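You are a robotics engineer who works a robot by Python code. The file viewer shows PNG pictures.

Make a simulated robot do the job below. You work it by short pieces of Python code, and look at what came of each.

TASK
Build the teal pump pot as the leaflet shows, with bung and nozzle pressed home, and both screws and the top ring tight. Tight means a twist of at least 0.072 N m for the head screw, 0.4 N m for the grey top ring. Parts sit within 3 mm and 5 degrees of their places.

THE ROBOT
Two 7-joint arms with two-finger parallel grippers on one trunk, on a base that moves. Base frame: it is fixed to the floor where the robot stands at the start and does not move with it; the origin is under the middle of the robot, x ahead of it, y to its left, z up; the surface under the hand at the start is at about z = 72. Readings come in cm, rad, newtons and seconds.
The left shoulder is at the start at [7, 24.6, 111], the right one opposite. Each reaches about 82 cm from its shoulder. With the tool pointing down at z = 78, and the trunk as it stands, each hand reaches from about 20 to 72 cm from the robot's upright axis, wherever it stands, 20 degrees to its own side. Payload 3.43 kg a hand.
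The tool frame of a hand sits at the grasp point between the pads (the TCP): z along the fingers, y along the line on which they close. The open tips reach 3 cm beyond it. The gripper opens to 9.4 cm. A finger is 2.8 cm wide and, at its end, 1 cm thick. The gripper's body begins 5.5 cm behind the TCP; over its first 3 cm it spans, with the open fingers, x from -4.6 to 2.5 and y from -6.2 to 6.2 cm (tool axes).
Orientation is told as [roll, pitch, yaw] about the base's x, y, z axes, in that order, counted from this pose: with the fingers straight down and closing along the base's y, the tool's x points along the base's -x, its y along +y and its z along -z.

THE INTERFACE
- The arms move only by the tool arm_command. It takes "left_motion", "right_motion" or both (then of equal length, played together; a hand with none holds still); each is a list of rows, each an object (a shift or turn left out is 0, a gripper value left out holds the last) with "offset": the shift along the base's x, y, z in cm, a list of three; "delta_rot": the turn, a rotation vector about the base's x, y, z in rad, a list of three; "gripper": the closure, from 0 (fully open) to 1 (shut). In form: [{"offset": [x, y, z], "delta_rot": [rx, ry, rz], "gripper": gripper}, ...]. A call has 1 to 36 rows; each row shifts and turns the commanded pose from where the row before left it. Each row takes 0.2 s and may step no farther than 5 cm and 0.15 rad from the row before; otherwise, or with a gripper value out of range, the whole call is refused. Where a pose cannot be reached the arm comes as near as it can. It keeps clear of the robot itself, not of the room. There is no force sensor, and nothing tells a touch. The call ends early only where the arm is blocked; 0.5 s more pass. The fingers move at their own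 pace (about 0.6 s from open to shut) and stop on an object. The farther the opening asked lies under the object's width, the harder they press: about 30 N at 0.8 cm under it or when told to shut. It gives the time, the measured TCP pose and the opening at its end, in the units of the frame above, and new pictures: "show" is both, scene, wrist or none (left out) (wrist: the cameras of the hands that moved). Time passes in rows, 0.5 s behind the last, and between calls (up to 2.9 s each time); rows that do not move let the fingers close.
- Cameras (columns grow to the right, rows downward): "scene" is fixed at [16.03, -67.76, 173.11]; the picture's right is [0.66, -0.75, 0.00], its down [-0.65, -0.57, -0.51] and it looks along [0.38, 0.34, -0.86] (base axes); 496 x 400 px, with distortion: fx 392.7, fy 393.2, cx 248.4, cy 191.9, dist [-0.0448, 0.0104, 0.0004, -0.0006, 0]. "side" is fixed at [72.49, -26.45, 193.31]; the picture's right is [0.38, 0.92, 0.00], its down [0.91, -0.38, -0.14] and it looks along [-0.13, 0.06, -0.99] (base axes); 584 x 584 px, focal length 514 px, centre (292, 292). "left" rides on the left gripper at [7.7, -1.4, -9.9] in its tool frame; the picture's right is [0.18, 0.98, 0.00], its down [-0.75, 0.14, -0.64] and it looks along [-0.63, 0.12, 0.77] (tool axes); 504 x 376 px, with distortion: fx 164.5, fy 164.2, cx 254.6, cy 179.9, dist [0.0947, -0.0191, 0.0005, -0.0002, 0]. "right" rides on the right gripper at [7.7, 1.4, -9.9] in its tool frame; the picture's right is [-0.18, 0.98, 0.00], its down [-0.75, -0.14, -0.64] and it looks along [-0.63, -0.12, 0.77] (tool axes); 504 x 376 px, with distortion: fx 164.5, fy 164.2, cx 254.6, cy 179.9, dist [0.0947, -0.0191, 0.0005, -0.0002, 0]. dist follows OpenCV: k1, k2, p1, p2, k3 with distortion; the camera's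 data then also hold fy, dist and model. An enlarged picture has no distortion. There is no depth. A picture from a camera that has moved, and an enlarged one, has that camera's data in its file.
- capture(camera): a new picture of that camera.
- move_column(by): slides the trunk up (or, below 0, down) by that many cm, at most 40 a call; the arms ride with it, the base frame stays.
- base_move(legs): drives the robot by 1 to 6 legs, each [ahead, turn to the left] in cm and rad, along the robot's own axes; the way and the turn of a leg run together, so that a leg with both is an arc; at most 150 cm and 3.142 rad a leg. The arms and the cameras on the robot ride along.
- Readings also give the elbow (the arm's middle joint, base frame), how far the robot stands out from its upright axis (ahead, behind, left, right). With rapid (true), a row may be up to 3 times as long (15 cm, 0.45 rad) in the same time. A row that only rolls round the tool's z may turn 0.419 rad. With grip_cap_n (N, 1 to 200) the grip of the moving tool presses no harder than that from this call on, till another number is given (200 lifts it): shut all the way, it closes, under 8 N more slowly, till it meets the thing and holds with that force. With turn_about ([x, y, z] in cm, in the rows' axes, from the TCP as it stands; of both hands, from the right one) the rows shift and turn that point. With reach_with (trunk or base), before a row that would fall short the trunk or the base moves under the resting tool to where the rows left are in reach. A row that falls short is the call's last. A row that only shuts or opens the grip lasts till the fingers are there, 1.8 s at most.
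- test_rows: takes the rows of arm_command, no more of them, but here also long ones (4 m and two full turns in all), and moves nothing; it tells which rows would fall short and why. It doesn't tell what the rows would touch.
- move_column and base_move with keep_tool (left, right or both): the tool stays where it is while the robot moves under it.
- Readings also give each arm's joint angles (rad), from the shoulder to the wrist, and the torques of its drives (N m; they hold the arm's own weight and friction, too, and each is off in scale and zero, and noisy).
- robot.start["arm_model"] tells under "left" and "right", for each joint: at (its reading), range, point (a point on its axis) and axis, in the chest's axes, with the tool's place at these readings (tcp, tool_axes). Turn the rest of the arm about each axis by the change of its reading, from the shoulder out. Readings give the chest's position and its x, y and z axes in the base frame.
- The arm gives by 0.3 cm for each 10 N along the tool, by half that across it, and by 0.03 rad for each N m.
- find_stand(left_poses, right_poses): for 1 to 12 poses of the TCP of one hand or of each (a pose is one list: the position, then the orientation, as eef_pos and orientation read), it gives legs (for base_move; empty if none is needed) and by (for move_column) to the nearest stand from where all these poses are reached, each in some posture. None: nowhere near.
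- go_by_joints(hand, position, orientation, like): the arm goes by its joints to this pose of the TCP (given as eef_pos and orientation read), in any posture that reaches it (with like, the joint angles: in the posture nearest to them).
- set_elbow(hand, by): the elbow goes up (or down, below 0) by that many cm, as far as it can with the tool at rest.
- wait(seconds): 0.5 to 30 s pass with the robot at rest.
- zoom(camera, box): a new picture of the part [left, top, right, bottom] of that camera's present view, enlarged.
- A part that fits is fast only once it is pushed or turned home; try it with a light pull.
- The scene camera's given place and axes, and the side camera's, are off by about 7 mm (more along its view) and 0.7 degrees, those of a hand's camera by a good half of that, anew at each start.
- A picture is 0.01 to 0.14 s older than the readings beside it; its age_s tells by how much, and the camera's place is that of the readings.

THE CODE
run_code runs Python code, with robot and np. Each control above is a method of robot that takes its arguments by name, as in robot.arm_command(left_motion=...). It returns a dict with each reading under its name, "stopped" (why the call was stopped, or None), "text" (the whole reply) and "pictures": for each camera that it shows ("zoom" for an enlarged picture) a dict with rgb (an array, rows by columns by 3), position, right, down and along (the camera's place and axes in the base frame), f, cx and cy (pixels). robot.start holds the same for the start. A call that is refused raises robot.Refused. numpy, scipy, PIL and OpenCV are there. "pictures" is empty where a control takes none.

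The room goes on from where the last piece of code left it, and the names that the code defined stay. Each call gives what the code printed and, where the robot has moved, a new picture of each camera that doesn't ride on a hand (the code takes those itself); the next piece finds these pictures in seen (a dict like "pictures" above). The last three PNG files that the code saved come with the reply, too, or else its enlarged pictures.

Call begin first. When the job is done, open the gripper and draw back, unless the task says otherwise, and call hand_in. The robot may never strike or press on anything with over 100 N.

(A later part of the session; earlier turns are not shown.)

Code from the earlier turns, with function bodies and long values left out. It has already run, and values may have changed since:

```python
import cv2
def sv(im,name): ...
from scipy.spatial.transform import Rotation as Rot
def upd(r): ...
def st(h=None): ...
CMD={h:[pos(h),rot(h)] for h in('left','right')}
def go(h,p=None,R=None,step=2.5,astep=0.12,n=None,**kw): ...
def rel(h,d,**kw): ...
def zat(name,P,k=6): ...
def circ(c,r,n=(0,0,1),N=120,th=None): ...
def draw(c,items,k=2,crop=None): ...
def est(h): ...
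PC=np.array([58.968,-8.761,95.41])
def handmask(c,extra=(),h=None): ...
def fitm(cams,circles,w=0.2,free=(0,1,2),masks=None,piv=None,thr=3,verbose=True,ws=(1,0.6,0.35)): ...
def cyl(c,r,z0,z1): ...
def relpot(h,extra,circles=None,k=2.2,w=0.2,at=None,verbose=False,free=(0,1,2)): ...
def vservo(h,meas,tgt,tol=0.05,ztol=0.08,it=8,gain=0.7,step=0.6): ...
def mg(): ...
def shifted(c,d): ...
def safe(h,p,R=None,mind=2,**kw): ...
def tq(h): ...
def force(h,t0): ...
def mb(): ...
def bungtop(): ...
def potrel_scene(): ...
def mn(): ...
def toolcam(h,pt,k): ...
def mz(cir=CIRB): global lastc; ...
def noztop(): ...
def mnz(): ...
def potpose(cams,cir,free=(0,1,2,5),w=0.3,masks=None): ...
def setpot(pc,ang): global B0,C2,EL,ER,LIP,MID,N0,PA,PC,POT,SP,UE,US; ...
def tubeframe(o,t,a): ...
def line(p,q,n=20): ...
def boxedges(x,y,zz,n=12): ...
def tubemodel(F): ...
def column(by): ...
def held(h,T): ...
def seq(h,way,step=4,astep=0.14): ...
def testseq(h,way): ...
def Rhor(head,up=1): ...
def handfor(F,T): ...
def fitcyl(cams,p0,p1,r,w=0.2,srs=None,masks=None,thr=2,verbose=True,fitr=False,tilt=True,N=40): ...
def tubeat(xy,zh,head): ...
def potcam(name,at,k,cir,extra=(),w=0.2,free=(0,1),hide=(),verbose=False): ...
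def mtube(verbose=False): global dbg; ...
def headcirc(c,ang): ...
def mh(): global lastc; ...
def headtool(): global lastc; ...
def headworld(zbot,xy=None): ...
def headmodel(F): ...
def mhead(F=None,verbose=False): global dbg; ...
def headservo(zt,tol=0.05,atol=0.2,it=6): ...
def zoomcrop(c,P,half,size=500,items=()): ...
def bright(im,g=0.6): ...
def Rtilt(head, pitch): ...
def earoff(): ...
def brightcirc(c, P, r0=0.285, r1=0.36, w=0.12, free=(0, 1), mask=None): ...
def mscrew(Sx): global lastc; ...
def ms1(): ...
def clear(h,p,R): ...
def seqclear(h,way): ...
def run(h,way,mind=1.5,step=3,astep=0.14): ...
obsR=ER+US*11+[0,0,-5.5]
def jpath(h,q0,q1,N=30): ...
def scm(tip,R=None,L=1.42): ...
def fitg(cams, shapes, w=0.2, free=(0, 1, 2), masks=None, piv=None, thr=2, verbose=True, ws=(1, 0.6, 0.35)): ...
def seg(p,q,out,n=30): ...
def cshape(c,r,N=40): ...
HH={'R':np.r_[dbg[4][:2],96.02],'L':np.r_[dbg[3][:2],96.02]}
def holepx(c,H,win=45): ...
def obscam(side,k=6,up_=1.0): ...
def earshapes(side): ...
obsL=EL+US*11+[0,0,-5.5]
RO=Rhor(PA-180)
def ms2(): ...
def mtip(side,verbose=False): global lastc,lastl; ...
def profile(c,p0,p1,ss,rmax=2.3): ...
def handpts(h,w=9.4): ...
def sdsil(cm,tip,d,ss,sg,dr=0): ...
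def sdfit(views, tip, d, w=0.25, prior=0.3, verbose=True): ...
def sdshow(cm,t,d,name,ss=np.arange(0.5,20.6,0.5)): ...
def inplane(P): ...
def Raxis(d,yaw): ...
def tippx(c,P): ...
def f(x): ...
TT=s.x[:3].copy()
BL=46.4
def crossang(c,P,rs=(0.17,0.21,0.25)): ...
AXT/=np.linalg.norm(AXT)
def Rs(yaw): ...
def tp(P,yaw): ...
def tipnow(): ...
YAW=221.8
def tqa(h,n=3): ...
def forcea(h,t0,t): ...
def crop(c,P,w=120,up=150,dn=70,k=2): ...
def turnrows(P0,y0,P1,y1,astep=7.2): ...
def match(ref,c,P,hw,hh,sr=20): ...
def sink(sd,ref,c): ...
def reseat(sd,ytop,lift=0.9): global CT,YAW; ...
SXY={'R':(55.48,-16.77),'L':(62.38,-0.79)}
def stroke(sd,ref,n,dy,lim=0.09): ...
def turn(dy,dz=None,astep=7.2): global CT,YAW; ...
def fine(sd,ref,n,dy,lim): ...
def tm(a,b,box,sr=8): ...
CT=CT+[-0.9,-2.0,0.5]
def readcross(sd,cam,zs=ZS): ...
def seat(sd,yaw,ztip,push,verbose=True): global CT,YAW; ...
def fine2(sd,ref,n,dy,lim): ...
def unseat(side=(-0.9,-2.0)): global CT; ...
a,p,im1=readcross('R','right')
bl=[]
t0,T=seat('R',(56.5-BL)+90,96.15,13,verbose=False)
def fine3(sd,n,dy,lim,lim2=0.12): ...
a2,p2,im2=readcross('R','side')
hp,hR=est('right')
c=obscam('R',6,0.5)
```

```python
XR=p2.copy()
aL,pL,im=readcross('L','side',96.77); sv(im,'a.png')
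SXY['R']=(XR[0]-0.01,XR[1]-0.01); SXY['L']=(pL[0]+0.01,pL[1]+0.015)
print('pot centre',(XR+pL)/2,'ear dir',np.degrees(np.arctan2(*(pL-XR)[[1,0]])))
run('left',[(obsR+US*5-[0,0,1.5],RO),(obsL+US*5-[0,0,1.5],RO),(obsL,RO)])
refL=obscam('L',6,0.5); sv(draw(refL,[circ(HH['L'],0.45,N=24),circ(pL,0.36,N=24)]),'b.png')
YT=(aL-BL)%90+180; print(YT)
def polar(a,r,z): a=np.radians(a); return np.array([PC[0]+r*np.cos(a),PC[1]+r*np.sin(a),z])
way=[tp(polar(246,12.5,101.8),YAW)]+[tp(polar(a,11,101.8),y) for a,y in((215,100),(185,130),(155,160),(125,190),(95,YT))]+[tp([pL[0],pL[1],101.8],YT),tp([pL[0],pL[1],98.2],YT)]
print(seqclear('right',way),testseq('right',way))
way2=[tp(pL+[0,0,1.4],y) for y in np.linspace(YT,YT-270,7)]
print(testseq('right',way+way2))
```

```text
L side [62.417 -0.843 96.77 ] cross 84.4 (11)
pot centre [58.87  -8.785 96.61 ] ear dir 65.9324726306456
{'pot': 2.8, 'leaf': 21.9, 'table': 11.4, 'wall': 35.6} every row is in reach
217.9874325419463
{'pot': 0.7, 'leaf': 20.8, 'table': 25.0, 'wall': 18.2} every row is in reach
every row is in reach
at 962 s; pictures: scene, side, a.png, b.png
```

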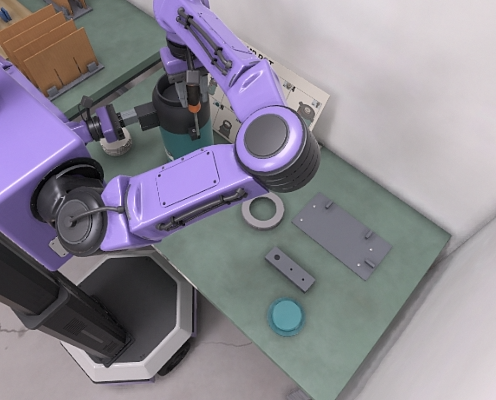

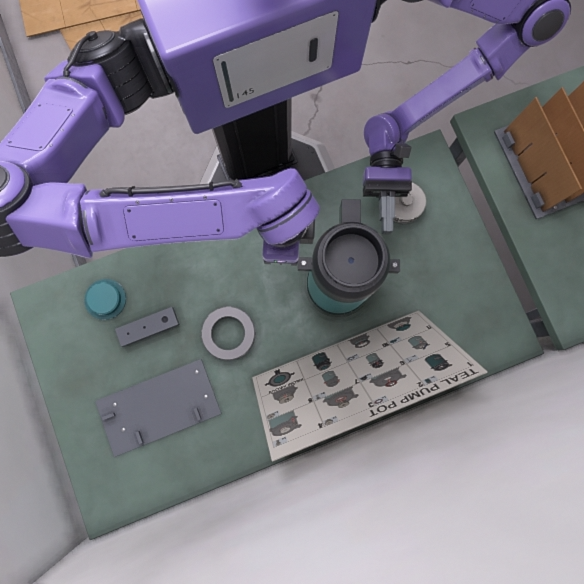

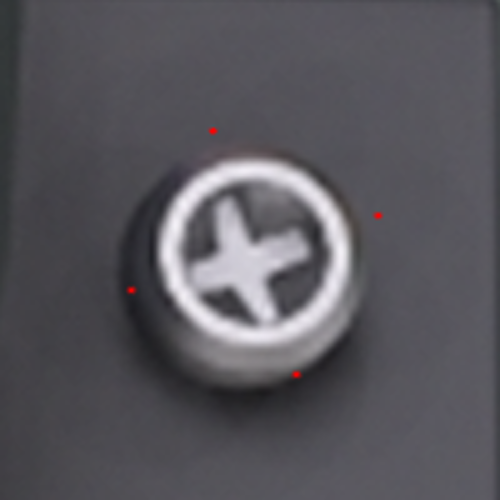

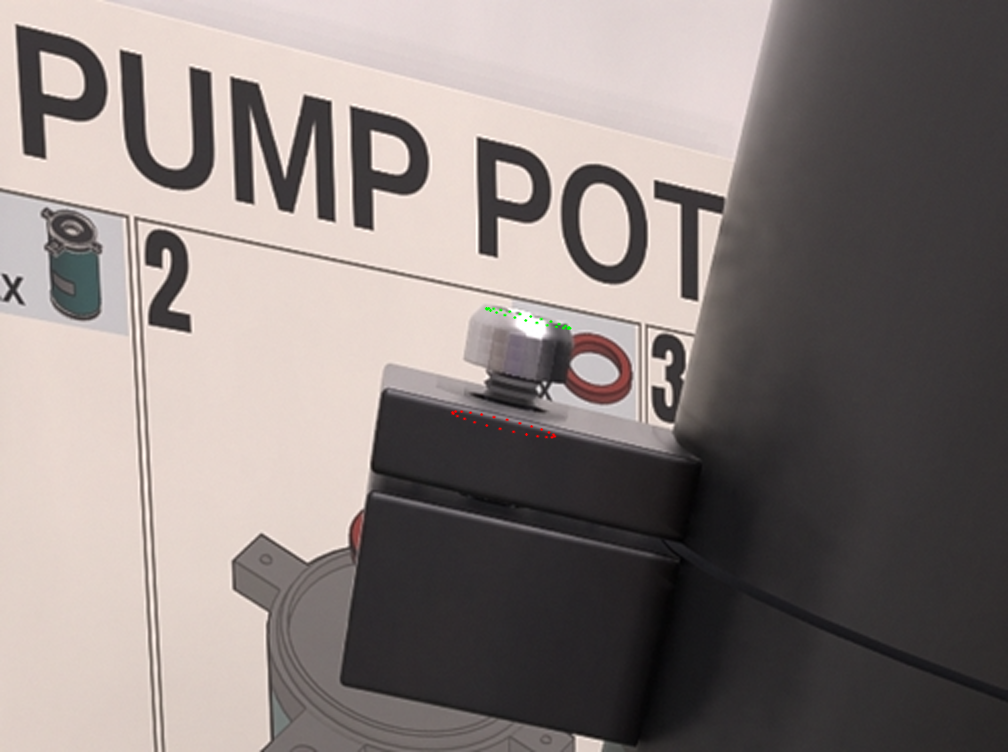

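```python
run('right',way,mind=0.6)
YAW=YT; CT=np.array([pL[0],pL[1],98.2])
tg=np.array([*SXY['L'],97.3]); go('right',*tp(tg,YAW),step=0.5)
vservo('right',tipnow,tg,tol=0.07,ztol=0.12,it=4,gain=0.6)
CT=CMD['right'][0]+CMD['right'][1]@TT
T=tipnow()
c=obscam('L',6,0.5); sv(draw(c,[circ(pL,0.36,N=24),T]),'a.png')
c2=zat('right',pL,6); sv(cv2.resize(draw(c2,[circ(pL,0.36,N=24),T])[188:564,252:756],None,fx=2,fy=2),'b.png')
st('right')
```

```text
{'pot': 0.7, 'leaf': 20.8, 'table': 25.0, 'wall': 18.2} every row is in reach
  vs 0 [62.393 -0.84  97.618] e [ 0.034  0.012 -0.318] cmd [ 62.434  -0.839 113.417]
  vs 1 [62.488 -0.781 97.459] e [-0.061 -0.047 -0.159] cmd [ 62.454  -0.832 113.226]
  vs 2 [62.442 -0.819 97.418] e [-0.014 -0.009 -0.118] cmd [ 62.418  -0.86  113.131]
right [ 62.53  -0.87 113.59] [   0.57   -0.11 -142.61] w 3.32 q [ 1.669 -0.038  1.817  1.227 -0.709 -2.327 -1.658] tq [15.52  1.13  7.9   0.14 -0.06  0.11  0.  ] elb [50.32, -30.65, 123.9]
at 970 s; pictures: scene, side, a.png, b.png
```

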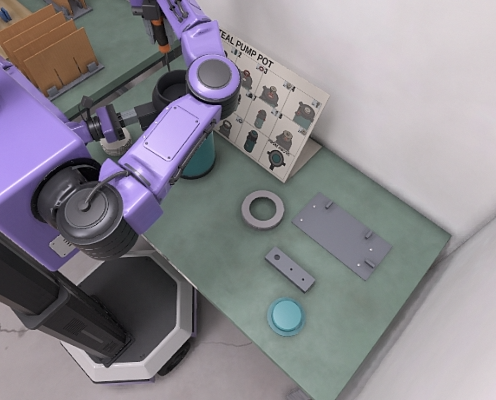

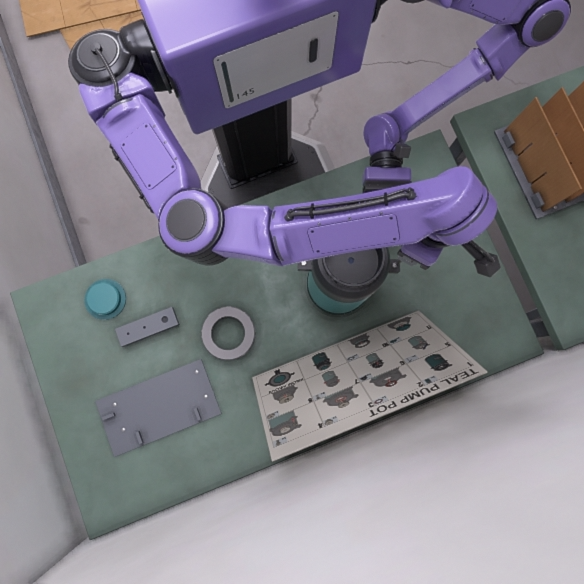

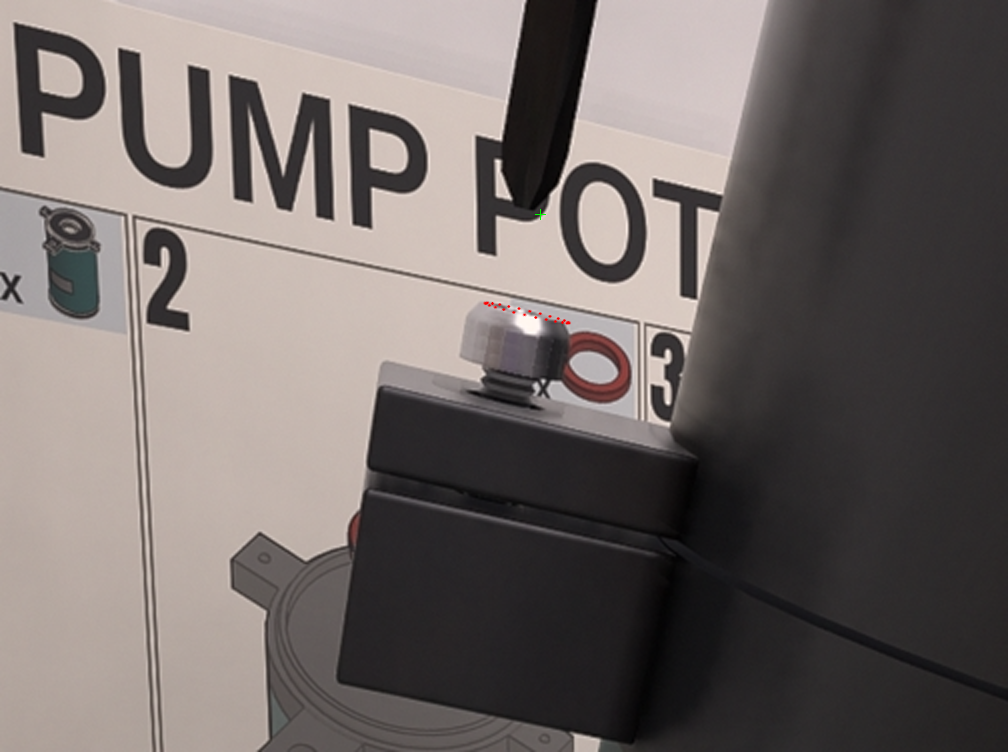

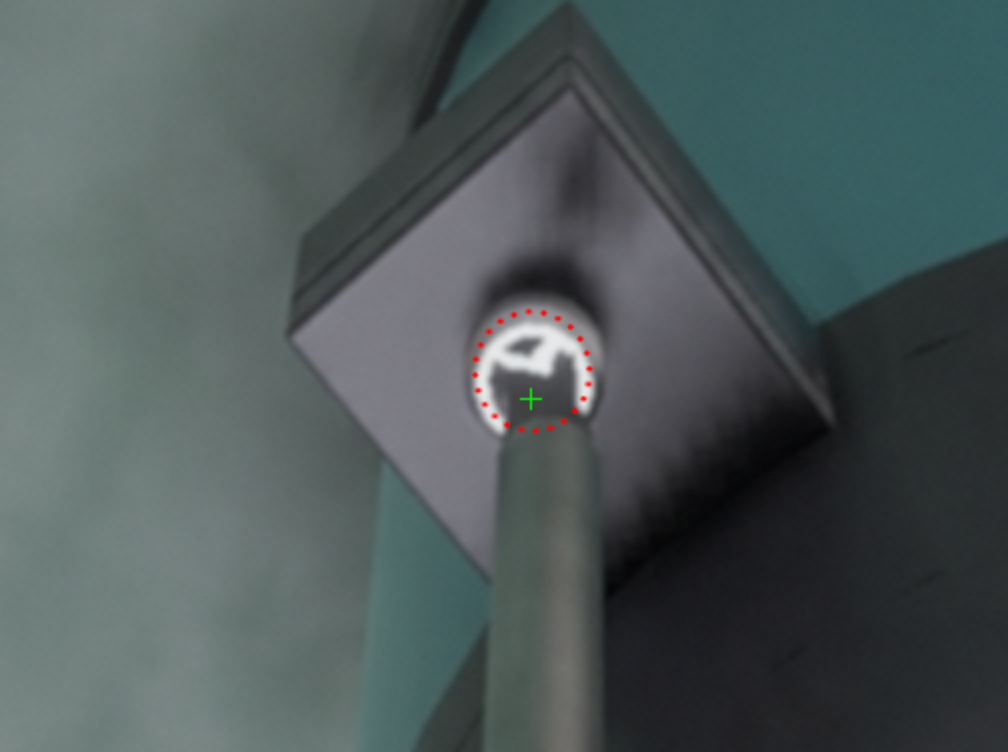

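```python
TT=TT+np.array([0.12,0.06,-0.02])
AXT=TT-np.array([0,0,-1.]); AXT/=np.linalg.norm(AXT); RC=Rot.from_rotvec(np.cross(AXT,[0,0,1.])).as_matrix()
CT=CMD['right'][0]+CMD['right'][1]@TT; go('right',*tp(CT,YAW))
t0,T=seat('L',YT,96.52,10)
ims=[crop(obscam('L',6,0.5),HH['L'],w=100)]
TOT=0; LOG=[]
def sinkL(c):
    P=HH['L']; a,qa=match(refL,c,P+[0,0,0.56],20,7); b,qb=match(refL,c,P+US*1.0+UE*0.9+[0,0,-1.9],30,20); e,qe=match(refL,c,P+US*1.0+UE*0.9+[0,0,-0.05],25,14)
    dn=refL.proj((P+[0,0,0.03])[None])[0]-refL.proj((P+[0,0,0.53])[None])[0]; k=dn/(dn@dn)*0.5
    return (a-b)@k,(e-b)@k,min(qa,qb,qe)
def strokeL(n,dy,lim=0.12,dzf=1):
    global TOT
    for k in range(n):
        turn(dy,dy/360*0.08*dzf,astep=8.4); ta=tq('right')[6]; TOT-=dy; t=tqa('right',1); T=tipnow(); c=obscam('L',6,0.5); LOG.append((TOT,ta))
        print('%.1f tot %.0f'%(YAW,TOT),T,'F',forcea('right',t0,t).round(1),'t7 %.2f %.2f'%(ta,t[6]),'sink %.3f ear %.3f q %.2f'%sinkL(c))
        ims.append(crop(c,HH['L'],w=100))
        if ta>lim: print('torque!'); return True
    return False
assert T[2]<96.68
strokeL(6,-45)
sv(np.hstack(ims),'a.png')
```

```text
e [-0.059 -0.014  0.01 ] off [0.031 0.009 0.3  ]
   [62.334 -0.799 96.825] give 0.01 [ 0.  -0.1 -0.2] t7 -0.025
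   [62.323 -0.861 96.592] give 0.03 [-0.  -0.1 -0. ] t7 -0.025
   [62.401 -0.801 96.456] give 0.04 [-2.4 -0.4  0. ] t7 -0.045
   [62.387 -0.823 96.561] give 0.30 [-1.4 -0.4  3.3] t7 -0.045
   [62.382 -0.776 96.415] give 0.30 [-0.9  0.3  6.5] t7 -0.030
   [62.382 -0.796 96.408] give 0.44 [-0.4  1.   9.4] t7 -0.055
   [62.354 -0.785 96.463] give 0.65 [-1.   0.5 11.3] t7 -0.005
173.0 tot 45 [62.384 -0.85  96.443] F [-0.7  0.8 10.7] t7 0.00 -0.05 sink 0.025 ear 0.016 q 0.96
128.0 tot 90 [62.472 -0.89  96.397] F [-0.3 -1.1 12.2] t7 0.01 0.00 sink 0.039 ear 0.016 q 0.97
83.0 tot 135 [62.386 -0.916 96.419] F [-1.3 -2.6  9.5] t7 -0.01 -0.02 sink 0.044 ear 0.015 q 0.96
38.0 tot 180 [62.384 -0.93  96.35 ] F [-3.8 -3.   8.6] t7 -0.02 0.00 sink 0.059 ear 0.013 q 0.98
-7.0 tot 225 [62.413 -0.965 96.398] F [-6.1 -1.8  6.9] t7 0.00 -0.01 sink 0.066 ear 0.017 q 0.96
-52.0 tot 270 [62.35  -0.98  96.335] F [-7.  -1.   5.5] t7 -0.01 -0.01 sink 0.084 ear 0.019 q 0.97
at 998 s; pictures: scene, side, a.png
```

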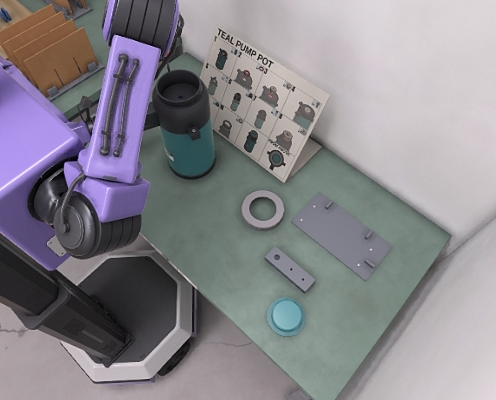

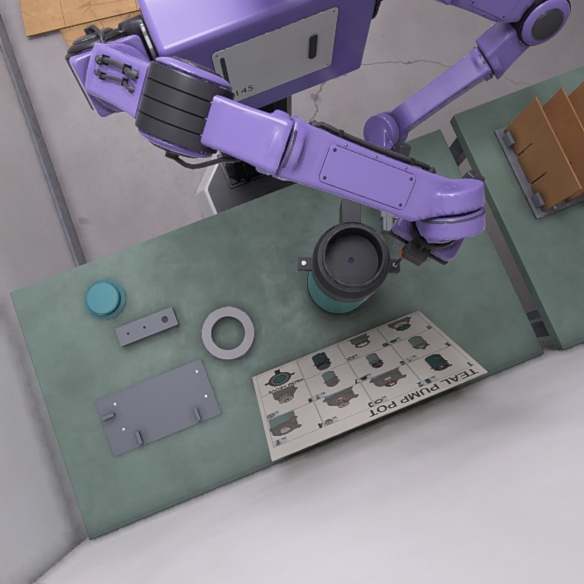

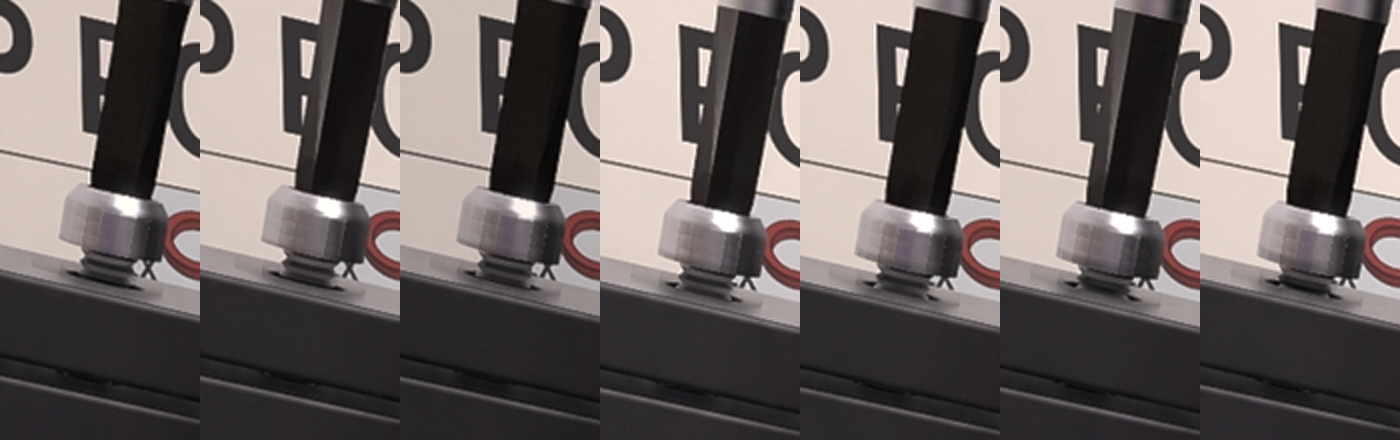

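```python
def reseat2(sd,push=10,back=270):
    global CT
    Tl=tipnow(); turn(4,0); unseat(None)
    t,T=seat(sd,YAW+back,Tl[2]+0.06,push,verbose=False); print('reseated',T,'dz %.2f'%(T[2]-Tl[2])); assert T[2]-Tl[2]<0.17
    turn(-4,0); return t
ims=[]
t0=reseat2('L')
if not strokeL(3,-90,lim=0.08):
    t0=reseat2('L'); strokeL(6,-45,lim=0.08)
sv(np.hstack(ims[-7:]),'a.png')
```

```text
e [ 0.018 -0.102 -0.11 ] off [-0.084 -0.046  0.412]
reseated [62.283 -0.699 96.355] dz 0.02
128.0 tot 360 [62.437 -0.835 96.364] F [-1.9 -1.3 12.3] t7 0.00 -0.04 sink 0.105 ear 0.020 q 0.96
38.0 tot 450 [62.382 -0.946 96.295] F [-4.  -2.4  9.5] t7 -0.01 -0.01 sink 0.120 ear 0.015 q 0.95
-52.0 tot 540 [62.334 -0.871 96.31 ] F [-7.4 -1.6  6.5] t7 0.02 -0.02 sink 0.147 ear 0.023 q 0.94
e [ 0.051  0.071 -0.047] off [-0.023 -0.107  0.487]
reseated [62.296 -0.865 96.33 ] dz 0.02
173.0 tot 585 [62.452 -0.741 96.352] F [-2.8 -0.5 10. ] t7 -0.02 -0.04 sink 0.149 ear 0.017 q 0.95
128.0 tot 630 [62.435 -0.855 96.312] F [-2.7  0.1  9.4] t7 -0.05 -0.03 sink 0.169 ear 0.024 q 0.94
83.0 tot 675 [62.526 -0.893 96.264] F [-2.9 -2.5  8.2] t7 -0.01 -0.04 sink 0.172 ear 0.023 q 0.94
38.0 tot 720 [62.51  -0.986 96.238] F [-5.8 -2.3  7. ] t7 0.03 -0.05 sink 0.188 ear 0.020 q 0.94
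-7.0 tot 765 [62.373 -0.992 96.247] F [-7.4 -2.1  3.4] t7 0.01 -0.03 sink 0.196 ear 0.023 q 0.93
-52.0 tot 810 [62.352 -0.978 96.2  ] F [-9.5 -2.5  2.1] t7 0.00 -0.02 sink 0.212 ear 0.028 q 0.94
at 1072 s; pictures: scene, side, a.png
```

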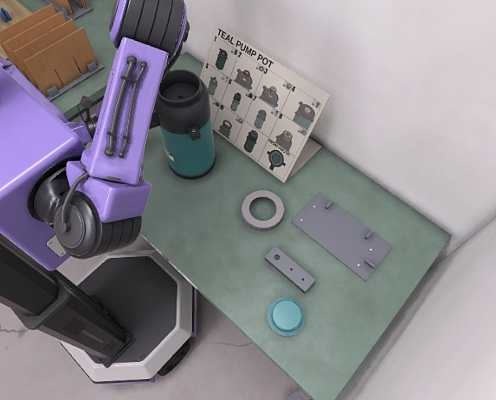

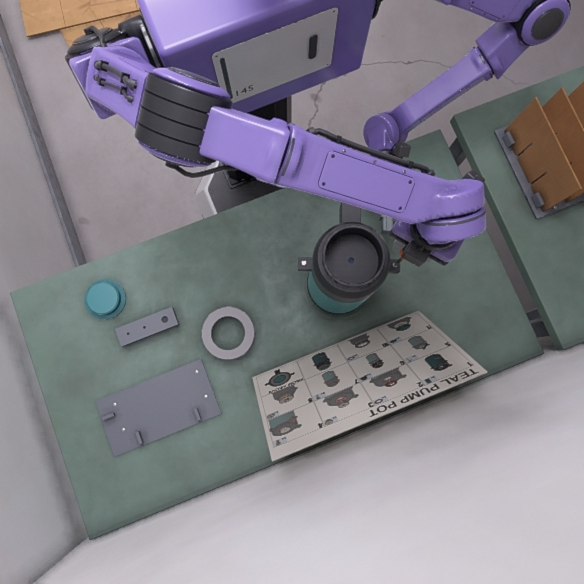

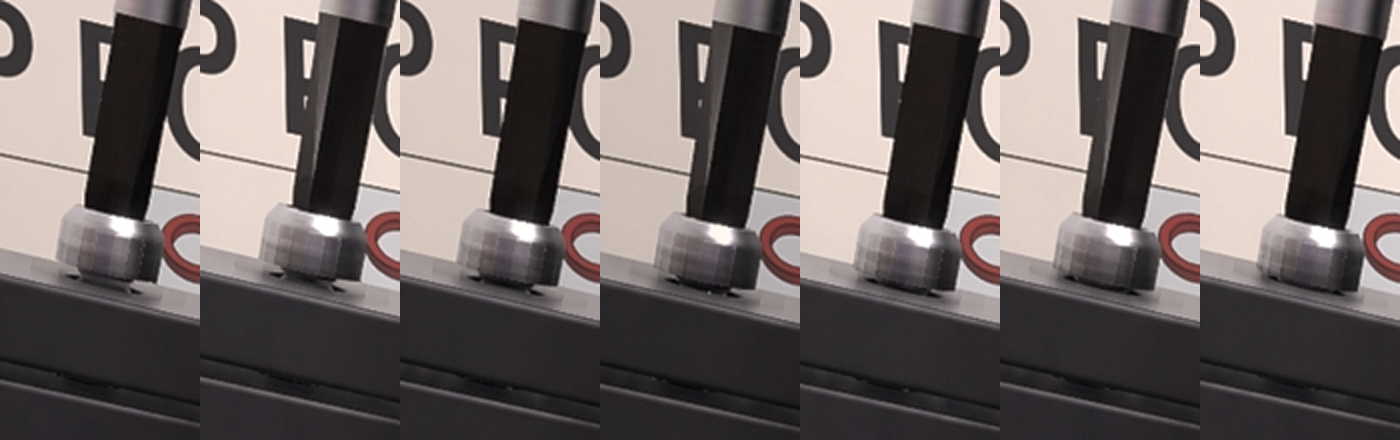

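```python
ims=[]
t0=reseat2('L',push=11); hit=strokeL(9,-30,lim=0.085)
sv(np.hstack(ims[-7:]),'a.png')
c=obscam('L',6,0.5); sv(draw(c,[circ(HH['L'],0.45,N=24)]),'b.png')
```

```text
e [-0.028 -0.024 -0.054] off [ 0.014 -0.021  0.394]
reseated [62.348 -0.786 96.284] dz 0.08
188.0 tot 840 [62.411 -0.823 96.258] F [-0.1  0.8 10.5] t7 -0.01 0.01 sink 0.210 ear 0.020 q 0.92
158.0 tot 870 [62.451 -0.753 96.158] F [-1.9  0.1  7.6] t7 0.02 -0.01 sink 0.215 ear 0.013 q 0.92
128.0 tot 900 [62.504 -0.875 96.276] F [-1.  -1.2  9. ] t7 0.01 -0.03 sink 0.226 ear 0.018 q 0.93
98.0 tot 930 [62.522 -0.895 96.269] F [-2.1 -1.8  6.8] t7 0.03 -0.01 sink 0.230 ear 0.015 q 0.92
68.0 tot 960 [62.46  -0.972 96.237] F [-2.7 -2.1  7.4] t7 0.02 -0.08 sink 0.241 ear 0.020 q 0.92
38.0 tot 990 [62.396 -0.922 96.244] F [-2.9 -1.9  4.7] t7 0.01 -0.02 sink 0.242 ear 0.015 q 0.91
8.0 tot 1020 [62.432 -0.956 96.237] F [-5.1 -3.1  4.3] t7 0.00 -0.01 sink 0.236 ear 0.015 q 0.88
-22.0 tot 1050 [62.348 -0.952 96.298] F [-6.6 -2.   2.4] t7 0.00 -0.05 sink 0.248 ear 0.021 q 0.90
-52.0 tot 1080 [62.367 -0.962 96.327] F [-8.2 -1.7  2.4] t7 0.02 -0.03 sink 0.247 ear 0.026 q 0.85
at 1114 s; pictures: scene, side, a.png, b.png
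```

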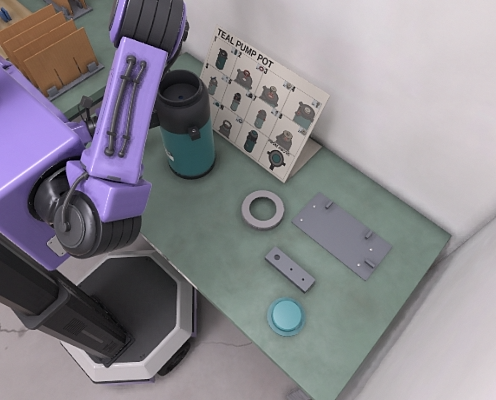

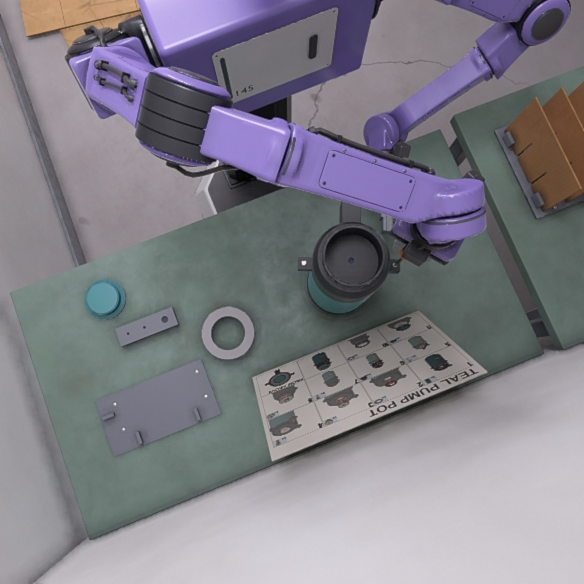

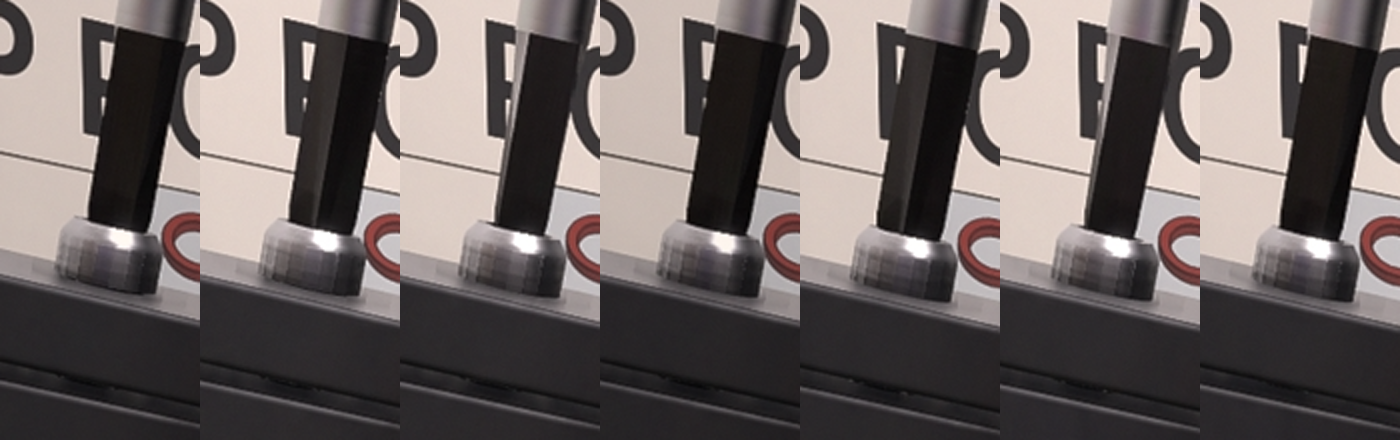

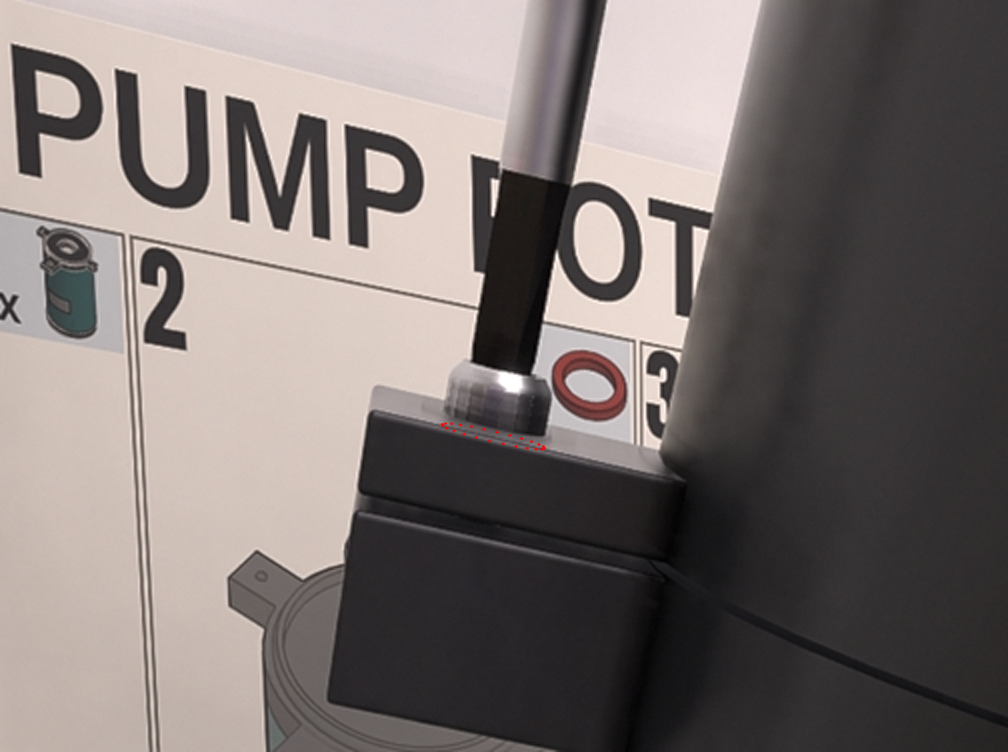

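```python
ims=[]
t0=reseat2('L',push=12); hit=strokeL(9,-30,lim=0.085)
sv(np.hstack(ims[-7:]),'a.png')
c=obscam('L',6,0.5); sv(draw(c,[circ(HH['L'],0.45,N=24)]),'b.png')
```

```text
e [-0.088 -0.023 -0.056] off [-0.054  0.027  0.487]
reseated [62.31  -0.799 96.148] dz -0.18
188.0 tot 1110 [62.44  -0.801 96.172] F [-0.1 -0.1 12.9] t7 0.00 -0.05 sink 0.257 ear 0.041 q 0.84
158.0 tot 1140 [62.386 -0.808 96.22 ] F [ 0.8 -0.5 12.4] t7 -0.01 -0.06 sink 0.246 ear 0.042 q 0.75
128.0 tot 1170 [62.453 -0.798 96.214] F [-0.   0.4 11.5] t7 0.00 -0.01 sink 0.247 ear 0.051 q 0.72
98.0 tot 1200 [62.493 -0.842 96.206] F [-0.  -1.6 10.7] t7 0.00 0.00 sink 0.247 ear 0.055 q 0.70
68.0 tot 1230 [62.606 -0.934 96.187] F [-1.3 -1.2  8.1] t7 0.04 -0.02 sink 0.263 ear 0.057 q 0.77
38.0 tot 1260 [62.572 -0.994 96.153] F [-0.9 -1.8  7.1] t7 0.02 0.01 sink 0.247 ear 0.065 q 0.66
8.0 tot 1290 [62.499 -0.92  96.189] F [-3.6 -2.4  8.6] t7 0.04 -0.01 sink 0.271 ear 0.076 q 0.72
-22.0 tot 1320 [62.414 -0.882 96.184] F [-5.1 -3.2  6. ] t7 0.00 -0.05 sink 0.246 ear 0.080 q 0.53
-52.0 tot 1350 [62.336 -0.85  96.207] F [-7.6 -3.   4.3] t7 0.02 -0.02 sink 0.254 ear 0.086 q 0.56
at 1158 s; pictures: scene, side, a.png, b.png
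```

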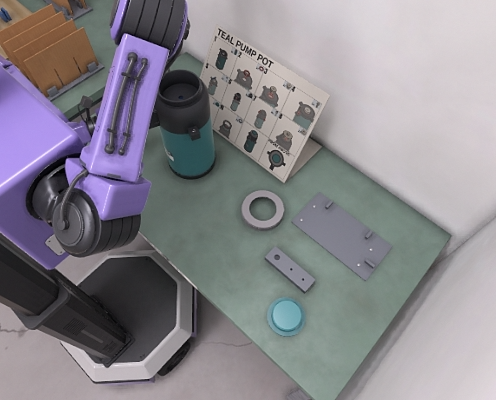

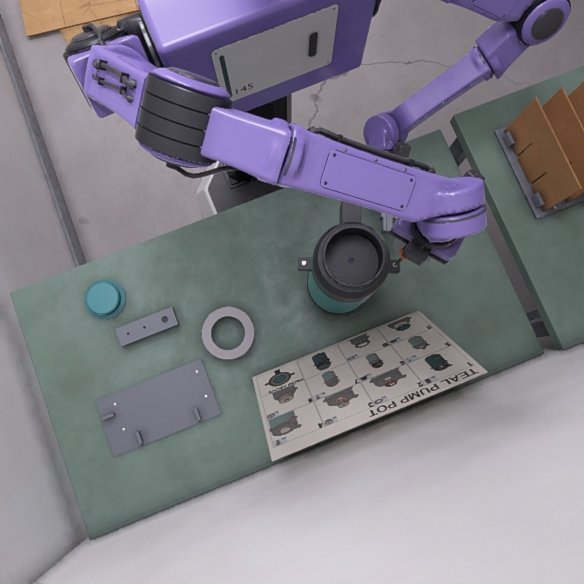

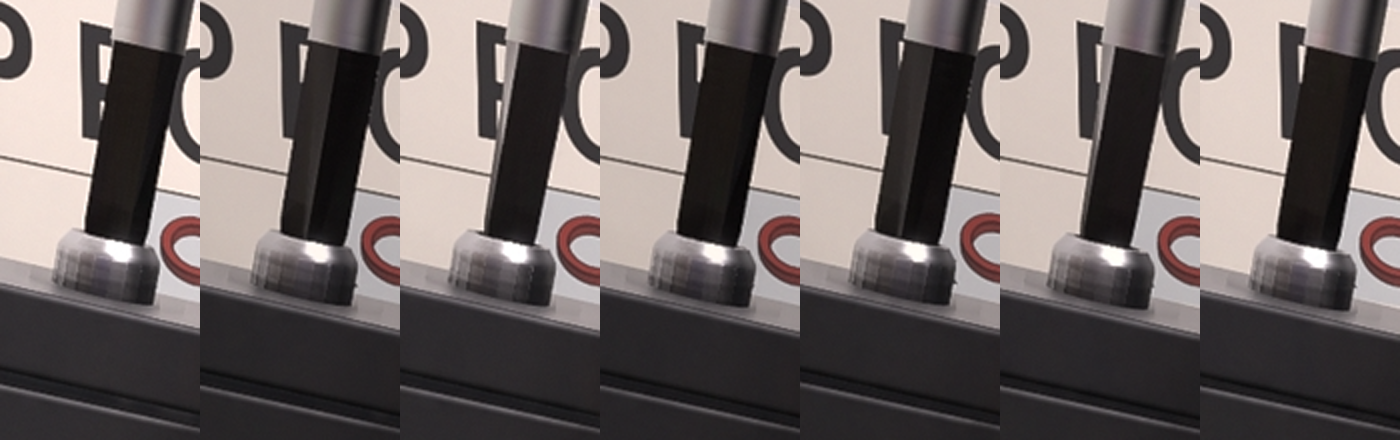

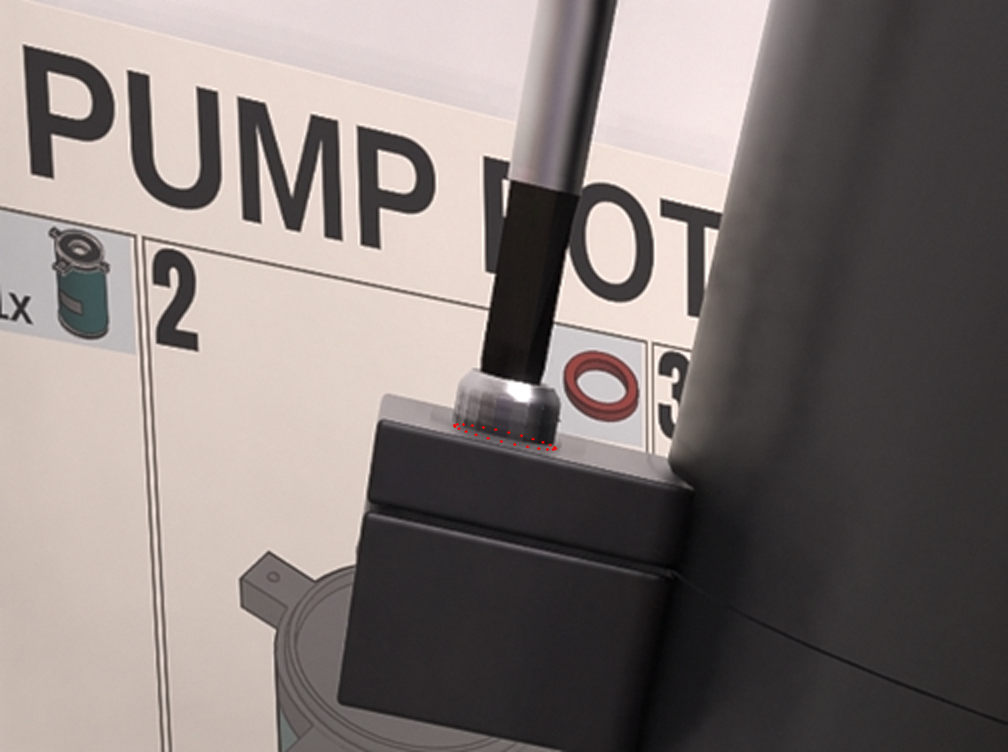

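```python
ims=[]
t0=reseat2('L',push=13)
def fineL(n,dy,lim):
    global TOT
    o=[]
    for k in range(n):
        turn(dy,0,astep=8.4); ta=tq('right')[6]; TOT-=dy; t=tqa('right',1); LOG.append((TOT,ta)); o.append(ta)
        print('%.1f tot %.0f'%(YAW,TOT),'F',forcea('right',t0,t).round(1),'t7 %.2f %.2f'%(ta,t[6]))
        if (len(o)>2 and np.mean(o[-3:])>lim) or ta>lim+0.06: print('torque!'); return True
    return False
hit=fineL(32,-8,0.125)
c=obscam('L',6,0.5); sv(draw(c,[circ(HH['L'],0.45,N=24)]),'b.png')
```

```text
e [ 0.046 -0.016 -0.022] off [-0.012  0.047  0.638]
reseated [62.324 -0.764 96.178] dz -0.03
210.0 tot 1358 F [ 0.8  2.  12.8] t7 0.03 -0.04
202.0 tot 1366 F [ 0.2  1.3 12.7] t7 0.01 -0.07
194.0 tot 1374 F [ 1.2  2.7 12.4] t7 0.00 0.00
186.0 tot 1382 F [-0.1  1.8 12.5] t7 0.03 -0.02
178.0 tot 1390 F [ 0.5  1.9 12.2] t7 0.03 0.01
170.0 tot 1398 F [ 0.1  1.9 12.4] t7 0.02 0.00
162.0 tot 1406 F [-0.4  1.8 12.1] t7 0.03 0.00
154.0 tot 1414 F [ 0.8  3.3 11.5] t7 0.03 -0.01
146.0 tot 1422 F [ 0.1  1.2 11. ] t7 0.03 -0.03
138.0 tot 1430 F [-0.   1.3 11.5] t7 0.03 -0.03
130.0 tot 1438 F [-0.4  1.1 10.9] t7 0.02 -0.01
122.0 tot 1446 F [-0.1  1.3 11.3] t7 0.06 0.00
114.0 tot 1454 F [-0.7  2.4 11.4] t7 0.08 -0.01
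106.0 tot 1462 F [-0.7  0.6 10.6] t7 0.06 -0.02
98.0 tot 1470 F [-1.6  1.5 10.1] t7 0.07 0.00
90.0 tot 1478 F [-1.  -0.3  8.4] t7 0.06 0.01
82.0 tot 1486 F [-0.8 -0.2 10.5] t7 0.10 -0.01
74.0 tot 1494 F [-1.4 -1.   8.4] t7 0.04 0.02
66.0 tot 1502 F [-1.  -0.7  8. ] t7 0.11 0.02
58.0 tot 1510 F [-2.4 -0.5  7.5] t7 0.09 0.00
50.0 tot 1518 F [-2.4  0.3  9.2] t7 0.11 0.00
42.0 tot 1526 F [-1.   0.5  7.3] t7 0.14 0.03
34.0 tot 1534 F [-1.8 -2.9  9.6] t7 0.15 0.07
torque!
at 1215 s; pictures: scene, side, b.png
```

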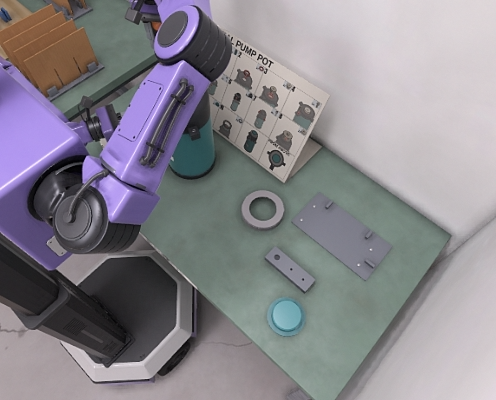

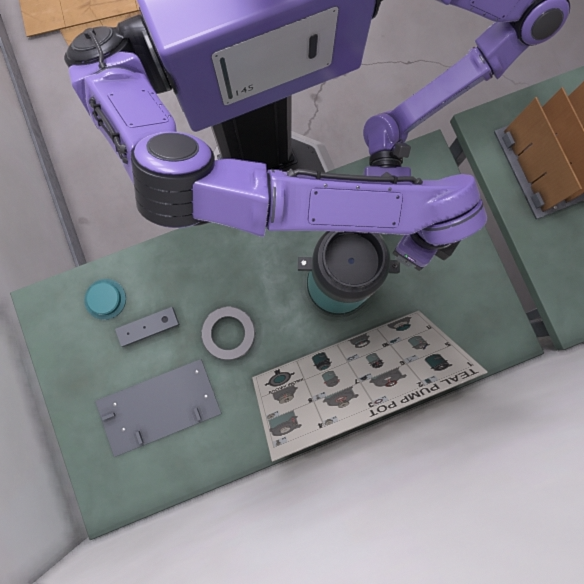

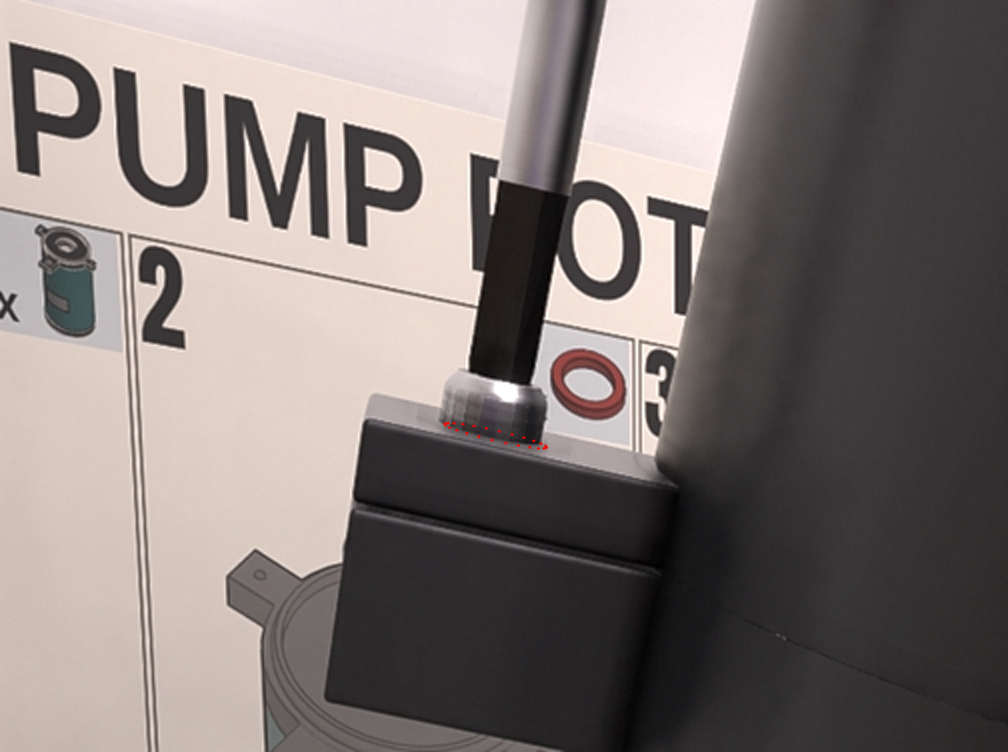

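```python
turn(3,0); unseat(None); Yl=YAW-3
way=[tp([*SXY['L'],101.8],YAW)]+[tp(polar(a,11,101.8),YAW) for a in (95,125,155,185,215)]+[tp(polar(246,13.5,101.8),YAW)]
run('right',way,mind=0.1); CT=polar(246,13.5,101.8)
aL2,pL2,im1=readcross('L','side',96.45); aR2,pR2,im2=readcross('R','side',96.45)
print('blade',(Yl+BL)%90); sv(np.hstack([im1,im2]),'a.png')
print('pot centre',(pR2+pL2)/2,'ear dir',np.degrees(np.arctan2(*(pL2-pR2)[[1,0]])))
run('left',[(obsL+US*5-[0,0,1.5],RO),(obsR+US*5-[0,0,1.5],RO),(obsR,RO)])
c=obscam('R',6,0.5); sv(draw(c,[circ(HH['R'],0.45,N=24)]),'b.png')
```

```text
{'pot': 0.0, 'leaf': 20.0, 'table': 24.4, 'wall': 21.2} every row is in reach
Traceback (most recent call last):
  File "code137", line 4, in <module>
    run('right',way,mind=0.1); CT=polar(246,13.5,101.8)
    ~~~^^^^^^^^^^^^^^^^^^^^^^
  File "code77", line 19, in run
    assert min(c.values())>=mind and 'every row' in t
           ^^^^^^^^^^^^^^^^^^^^^^^^^^^^^^^^^^^^^^^^^^
AssertionError
at 1218 s; pictures: scene, side
```

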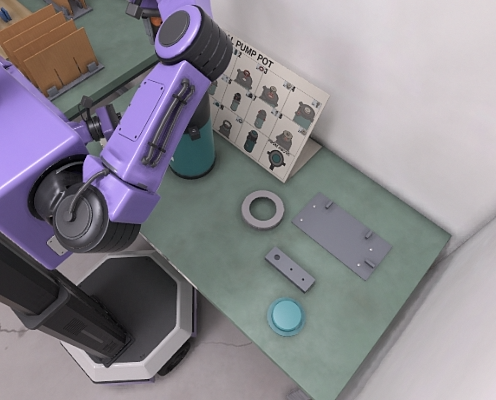

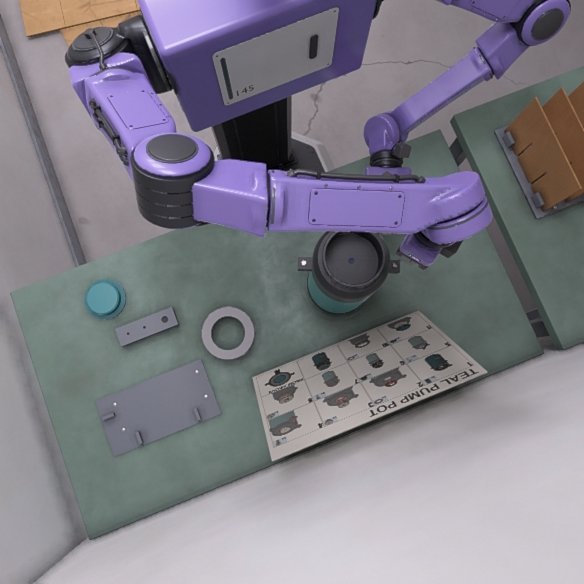

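```python
rel('right',[0,0,3.5],step=1.2)
hp,hR=est('right'); print(hp-CMD['right'][0]); CMD['right'][0]=CMD['right'][0]+[0,0,(hp-CMD['right'][0])[2]]
run('right',way,mind=1); CT=polar(246,13.5,101.8)
aL2,pL2,im1=readcross('L','side',96.45); aR2,pR2,im2=readcross('R','side',96.45)
print('blade',(Yl+BL)%90); sv(np.hstack([im1,im2]),'a.png')
print('pot centre',(pR2+pL2)/2,'ear dir',np.degrees(np.arctan2(*(pL2-pR2)[[1,0]])))
run('left',[(obsL+US*5-[0,0,1.5],RO),(obsR+US*5-[0,0,1.5],RO),(obsR,RO)])
c=obscam('R',6,0.5); sv(draw(c,[circ(HH['R'],0.45,N=24)]),'b.png')
```

```text
[-0.04  -0.128  0.759]
{'pot': 1.7, 'leaf': 22.3, 'table': 28.7, 'wall': 21.2} every row is in reach
L side [62.438 -0.83  96.45 ] cross 83.8 (10)
R side [ 55.318 -16.703  96.45 ] cross 27.2 (27)
blade 80.38743254194631
pot centre [58.878 -8.767 96.45 ] ear dir 65.84012751961517
{'pot': 2.8, 'leaf': 21.9, 'table': 11.4, 'wall': 35.6} every row is in reach
at 1225 s; pictures: scene, side, a.png, b.png
```

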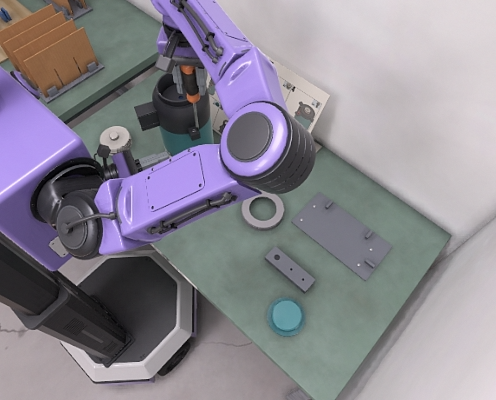

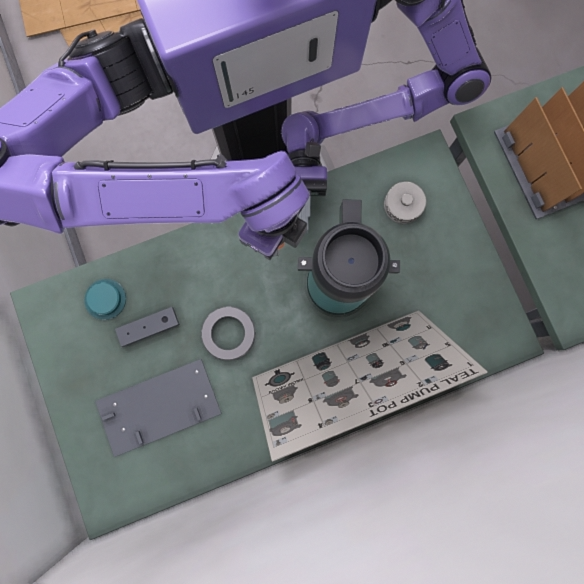

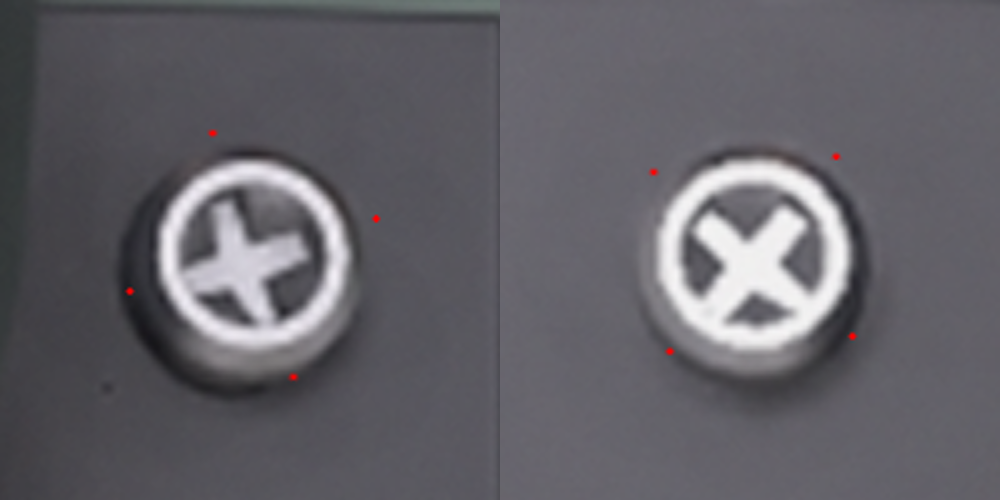

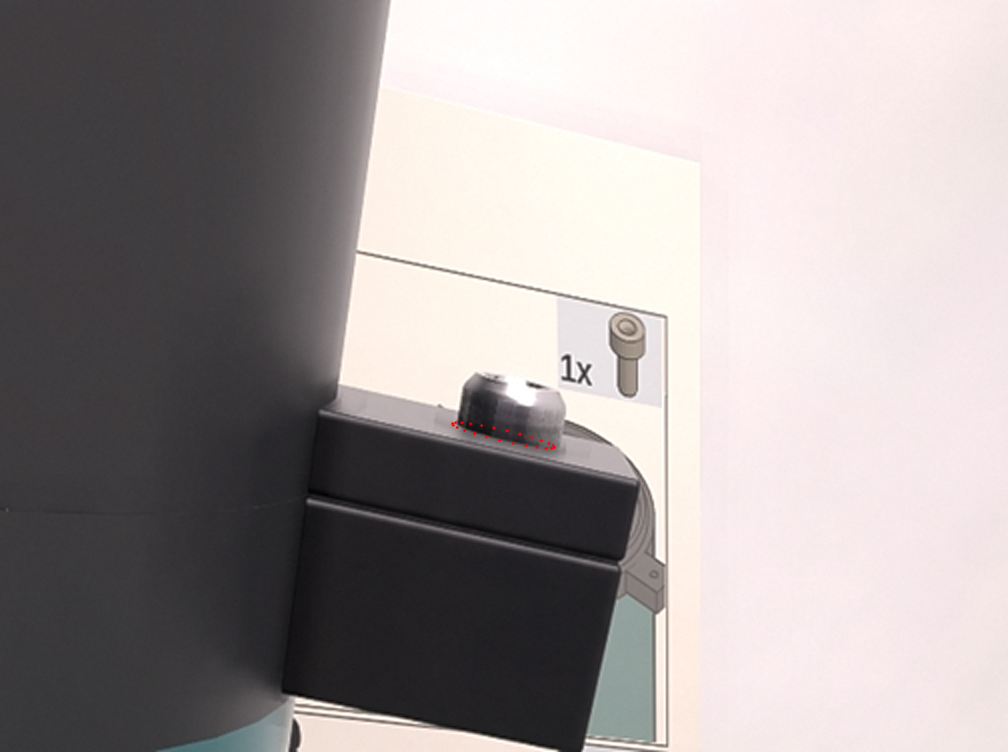

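```python
SXY['R']=(pR2[0]-0.01,pR2[1]-0.01)
YAW0=YAW; y=(27.2-BL)%90
run('right',[tp([*SXY['R'],101.8],y),tp([*SXY['R'],98.0],y)],mind=0.4); YAW=y; CT=np.array([*SXY['R'],98.0])
t0,T=seat('R',y,96.15,11,verbose=False); print(T)
assert T[2]<96.35
hit=fine3('R',3,-5,0.2)
turn(3,0); unseat(None); rel('right',[0,0,3],step=1.2)
run('right',[tp(polar(246,13.5,101),YAW)],mind=1); CT=polar(246,13.5,101)
aR3,pR3,im2=readcross('R','side',96.45); aL3,pL3,im1=readcross('L','side',96.45); sv(np.hstack([im1,im2]),'a.png')
```

```text
{'pot': 0.5, 'leaf': 26.9, 'table': 25.8, 'wall': 28.3} every row is in reach
e [ 0.049 -0.04  -0.01 ] off [-0.15  -0.043 -0.091]
[ 55.364 -16.65   96.114]
65.8 [ 55.46  -16.788  96.147] F [ 0.6 -3.1 15.1] t7 0.15 [0.09, 0.07] lag -0.58
60.8 [ 55.348 -16.68   96.14 ] F [ 0.4 -5.1 15.1] t7 0.28 [0.15, 0.11] lag -0.54
torque!
{'pot': 1.3, 'leaf': 28.1, 'table': 28.2, 'wall': 28.0} every row is in reach
R side [ 55.307 -16.691  96.45 ] cross 23.5 (28)
L side [62.444 -0.827 96.45 ] cross 84.2 (10)
at 1249 s; pictures: scene, side, a.png
```

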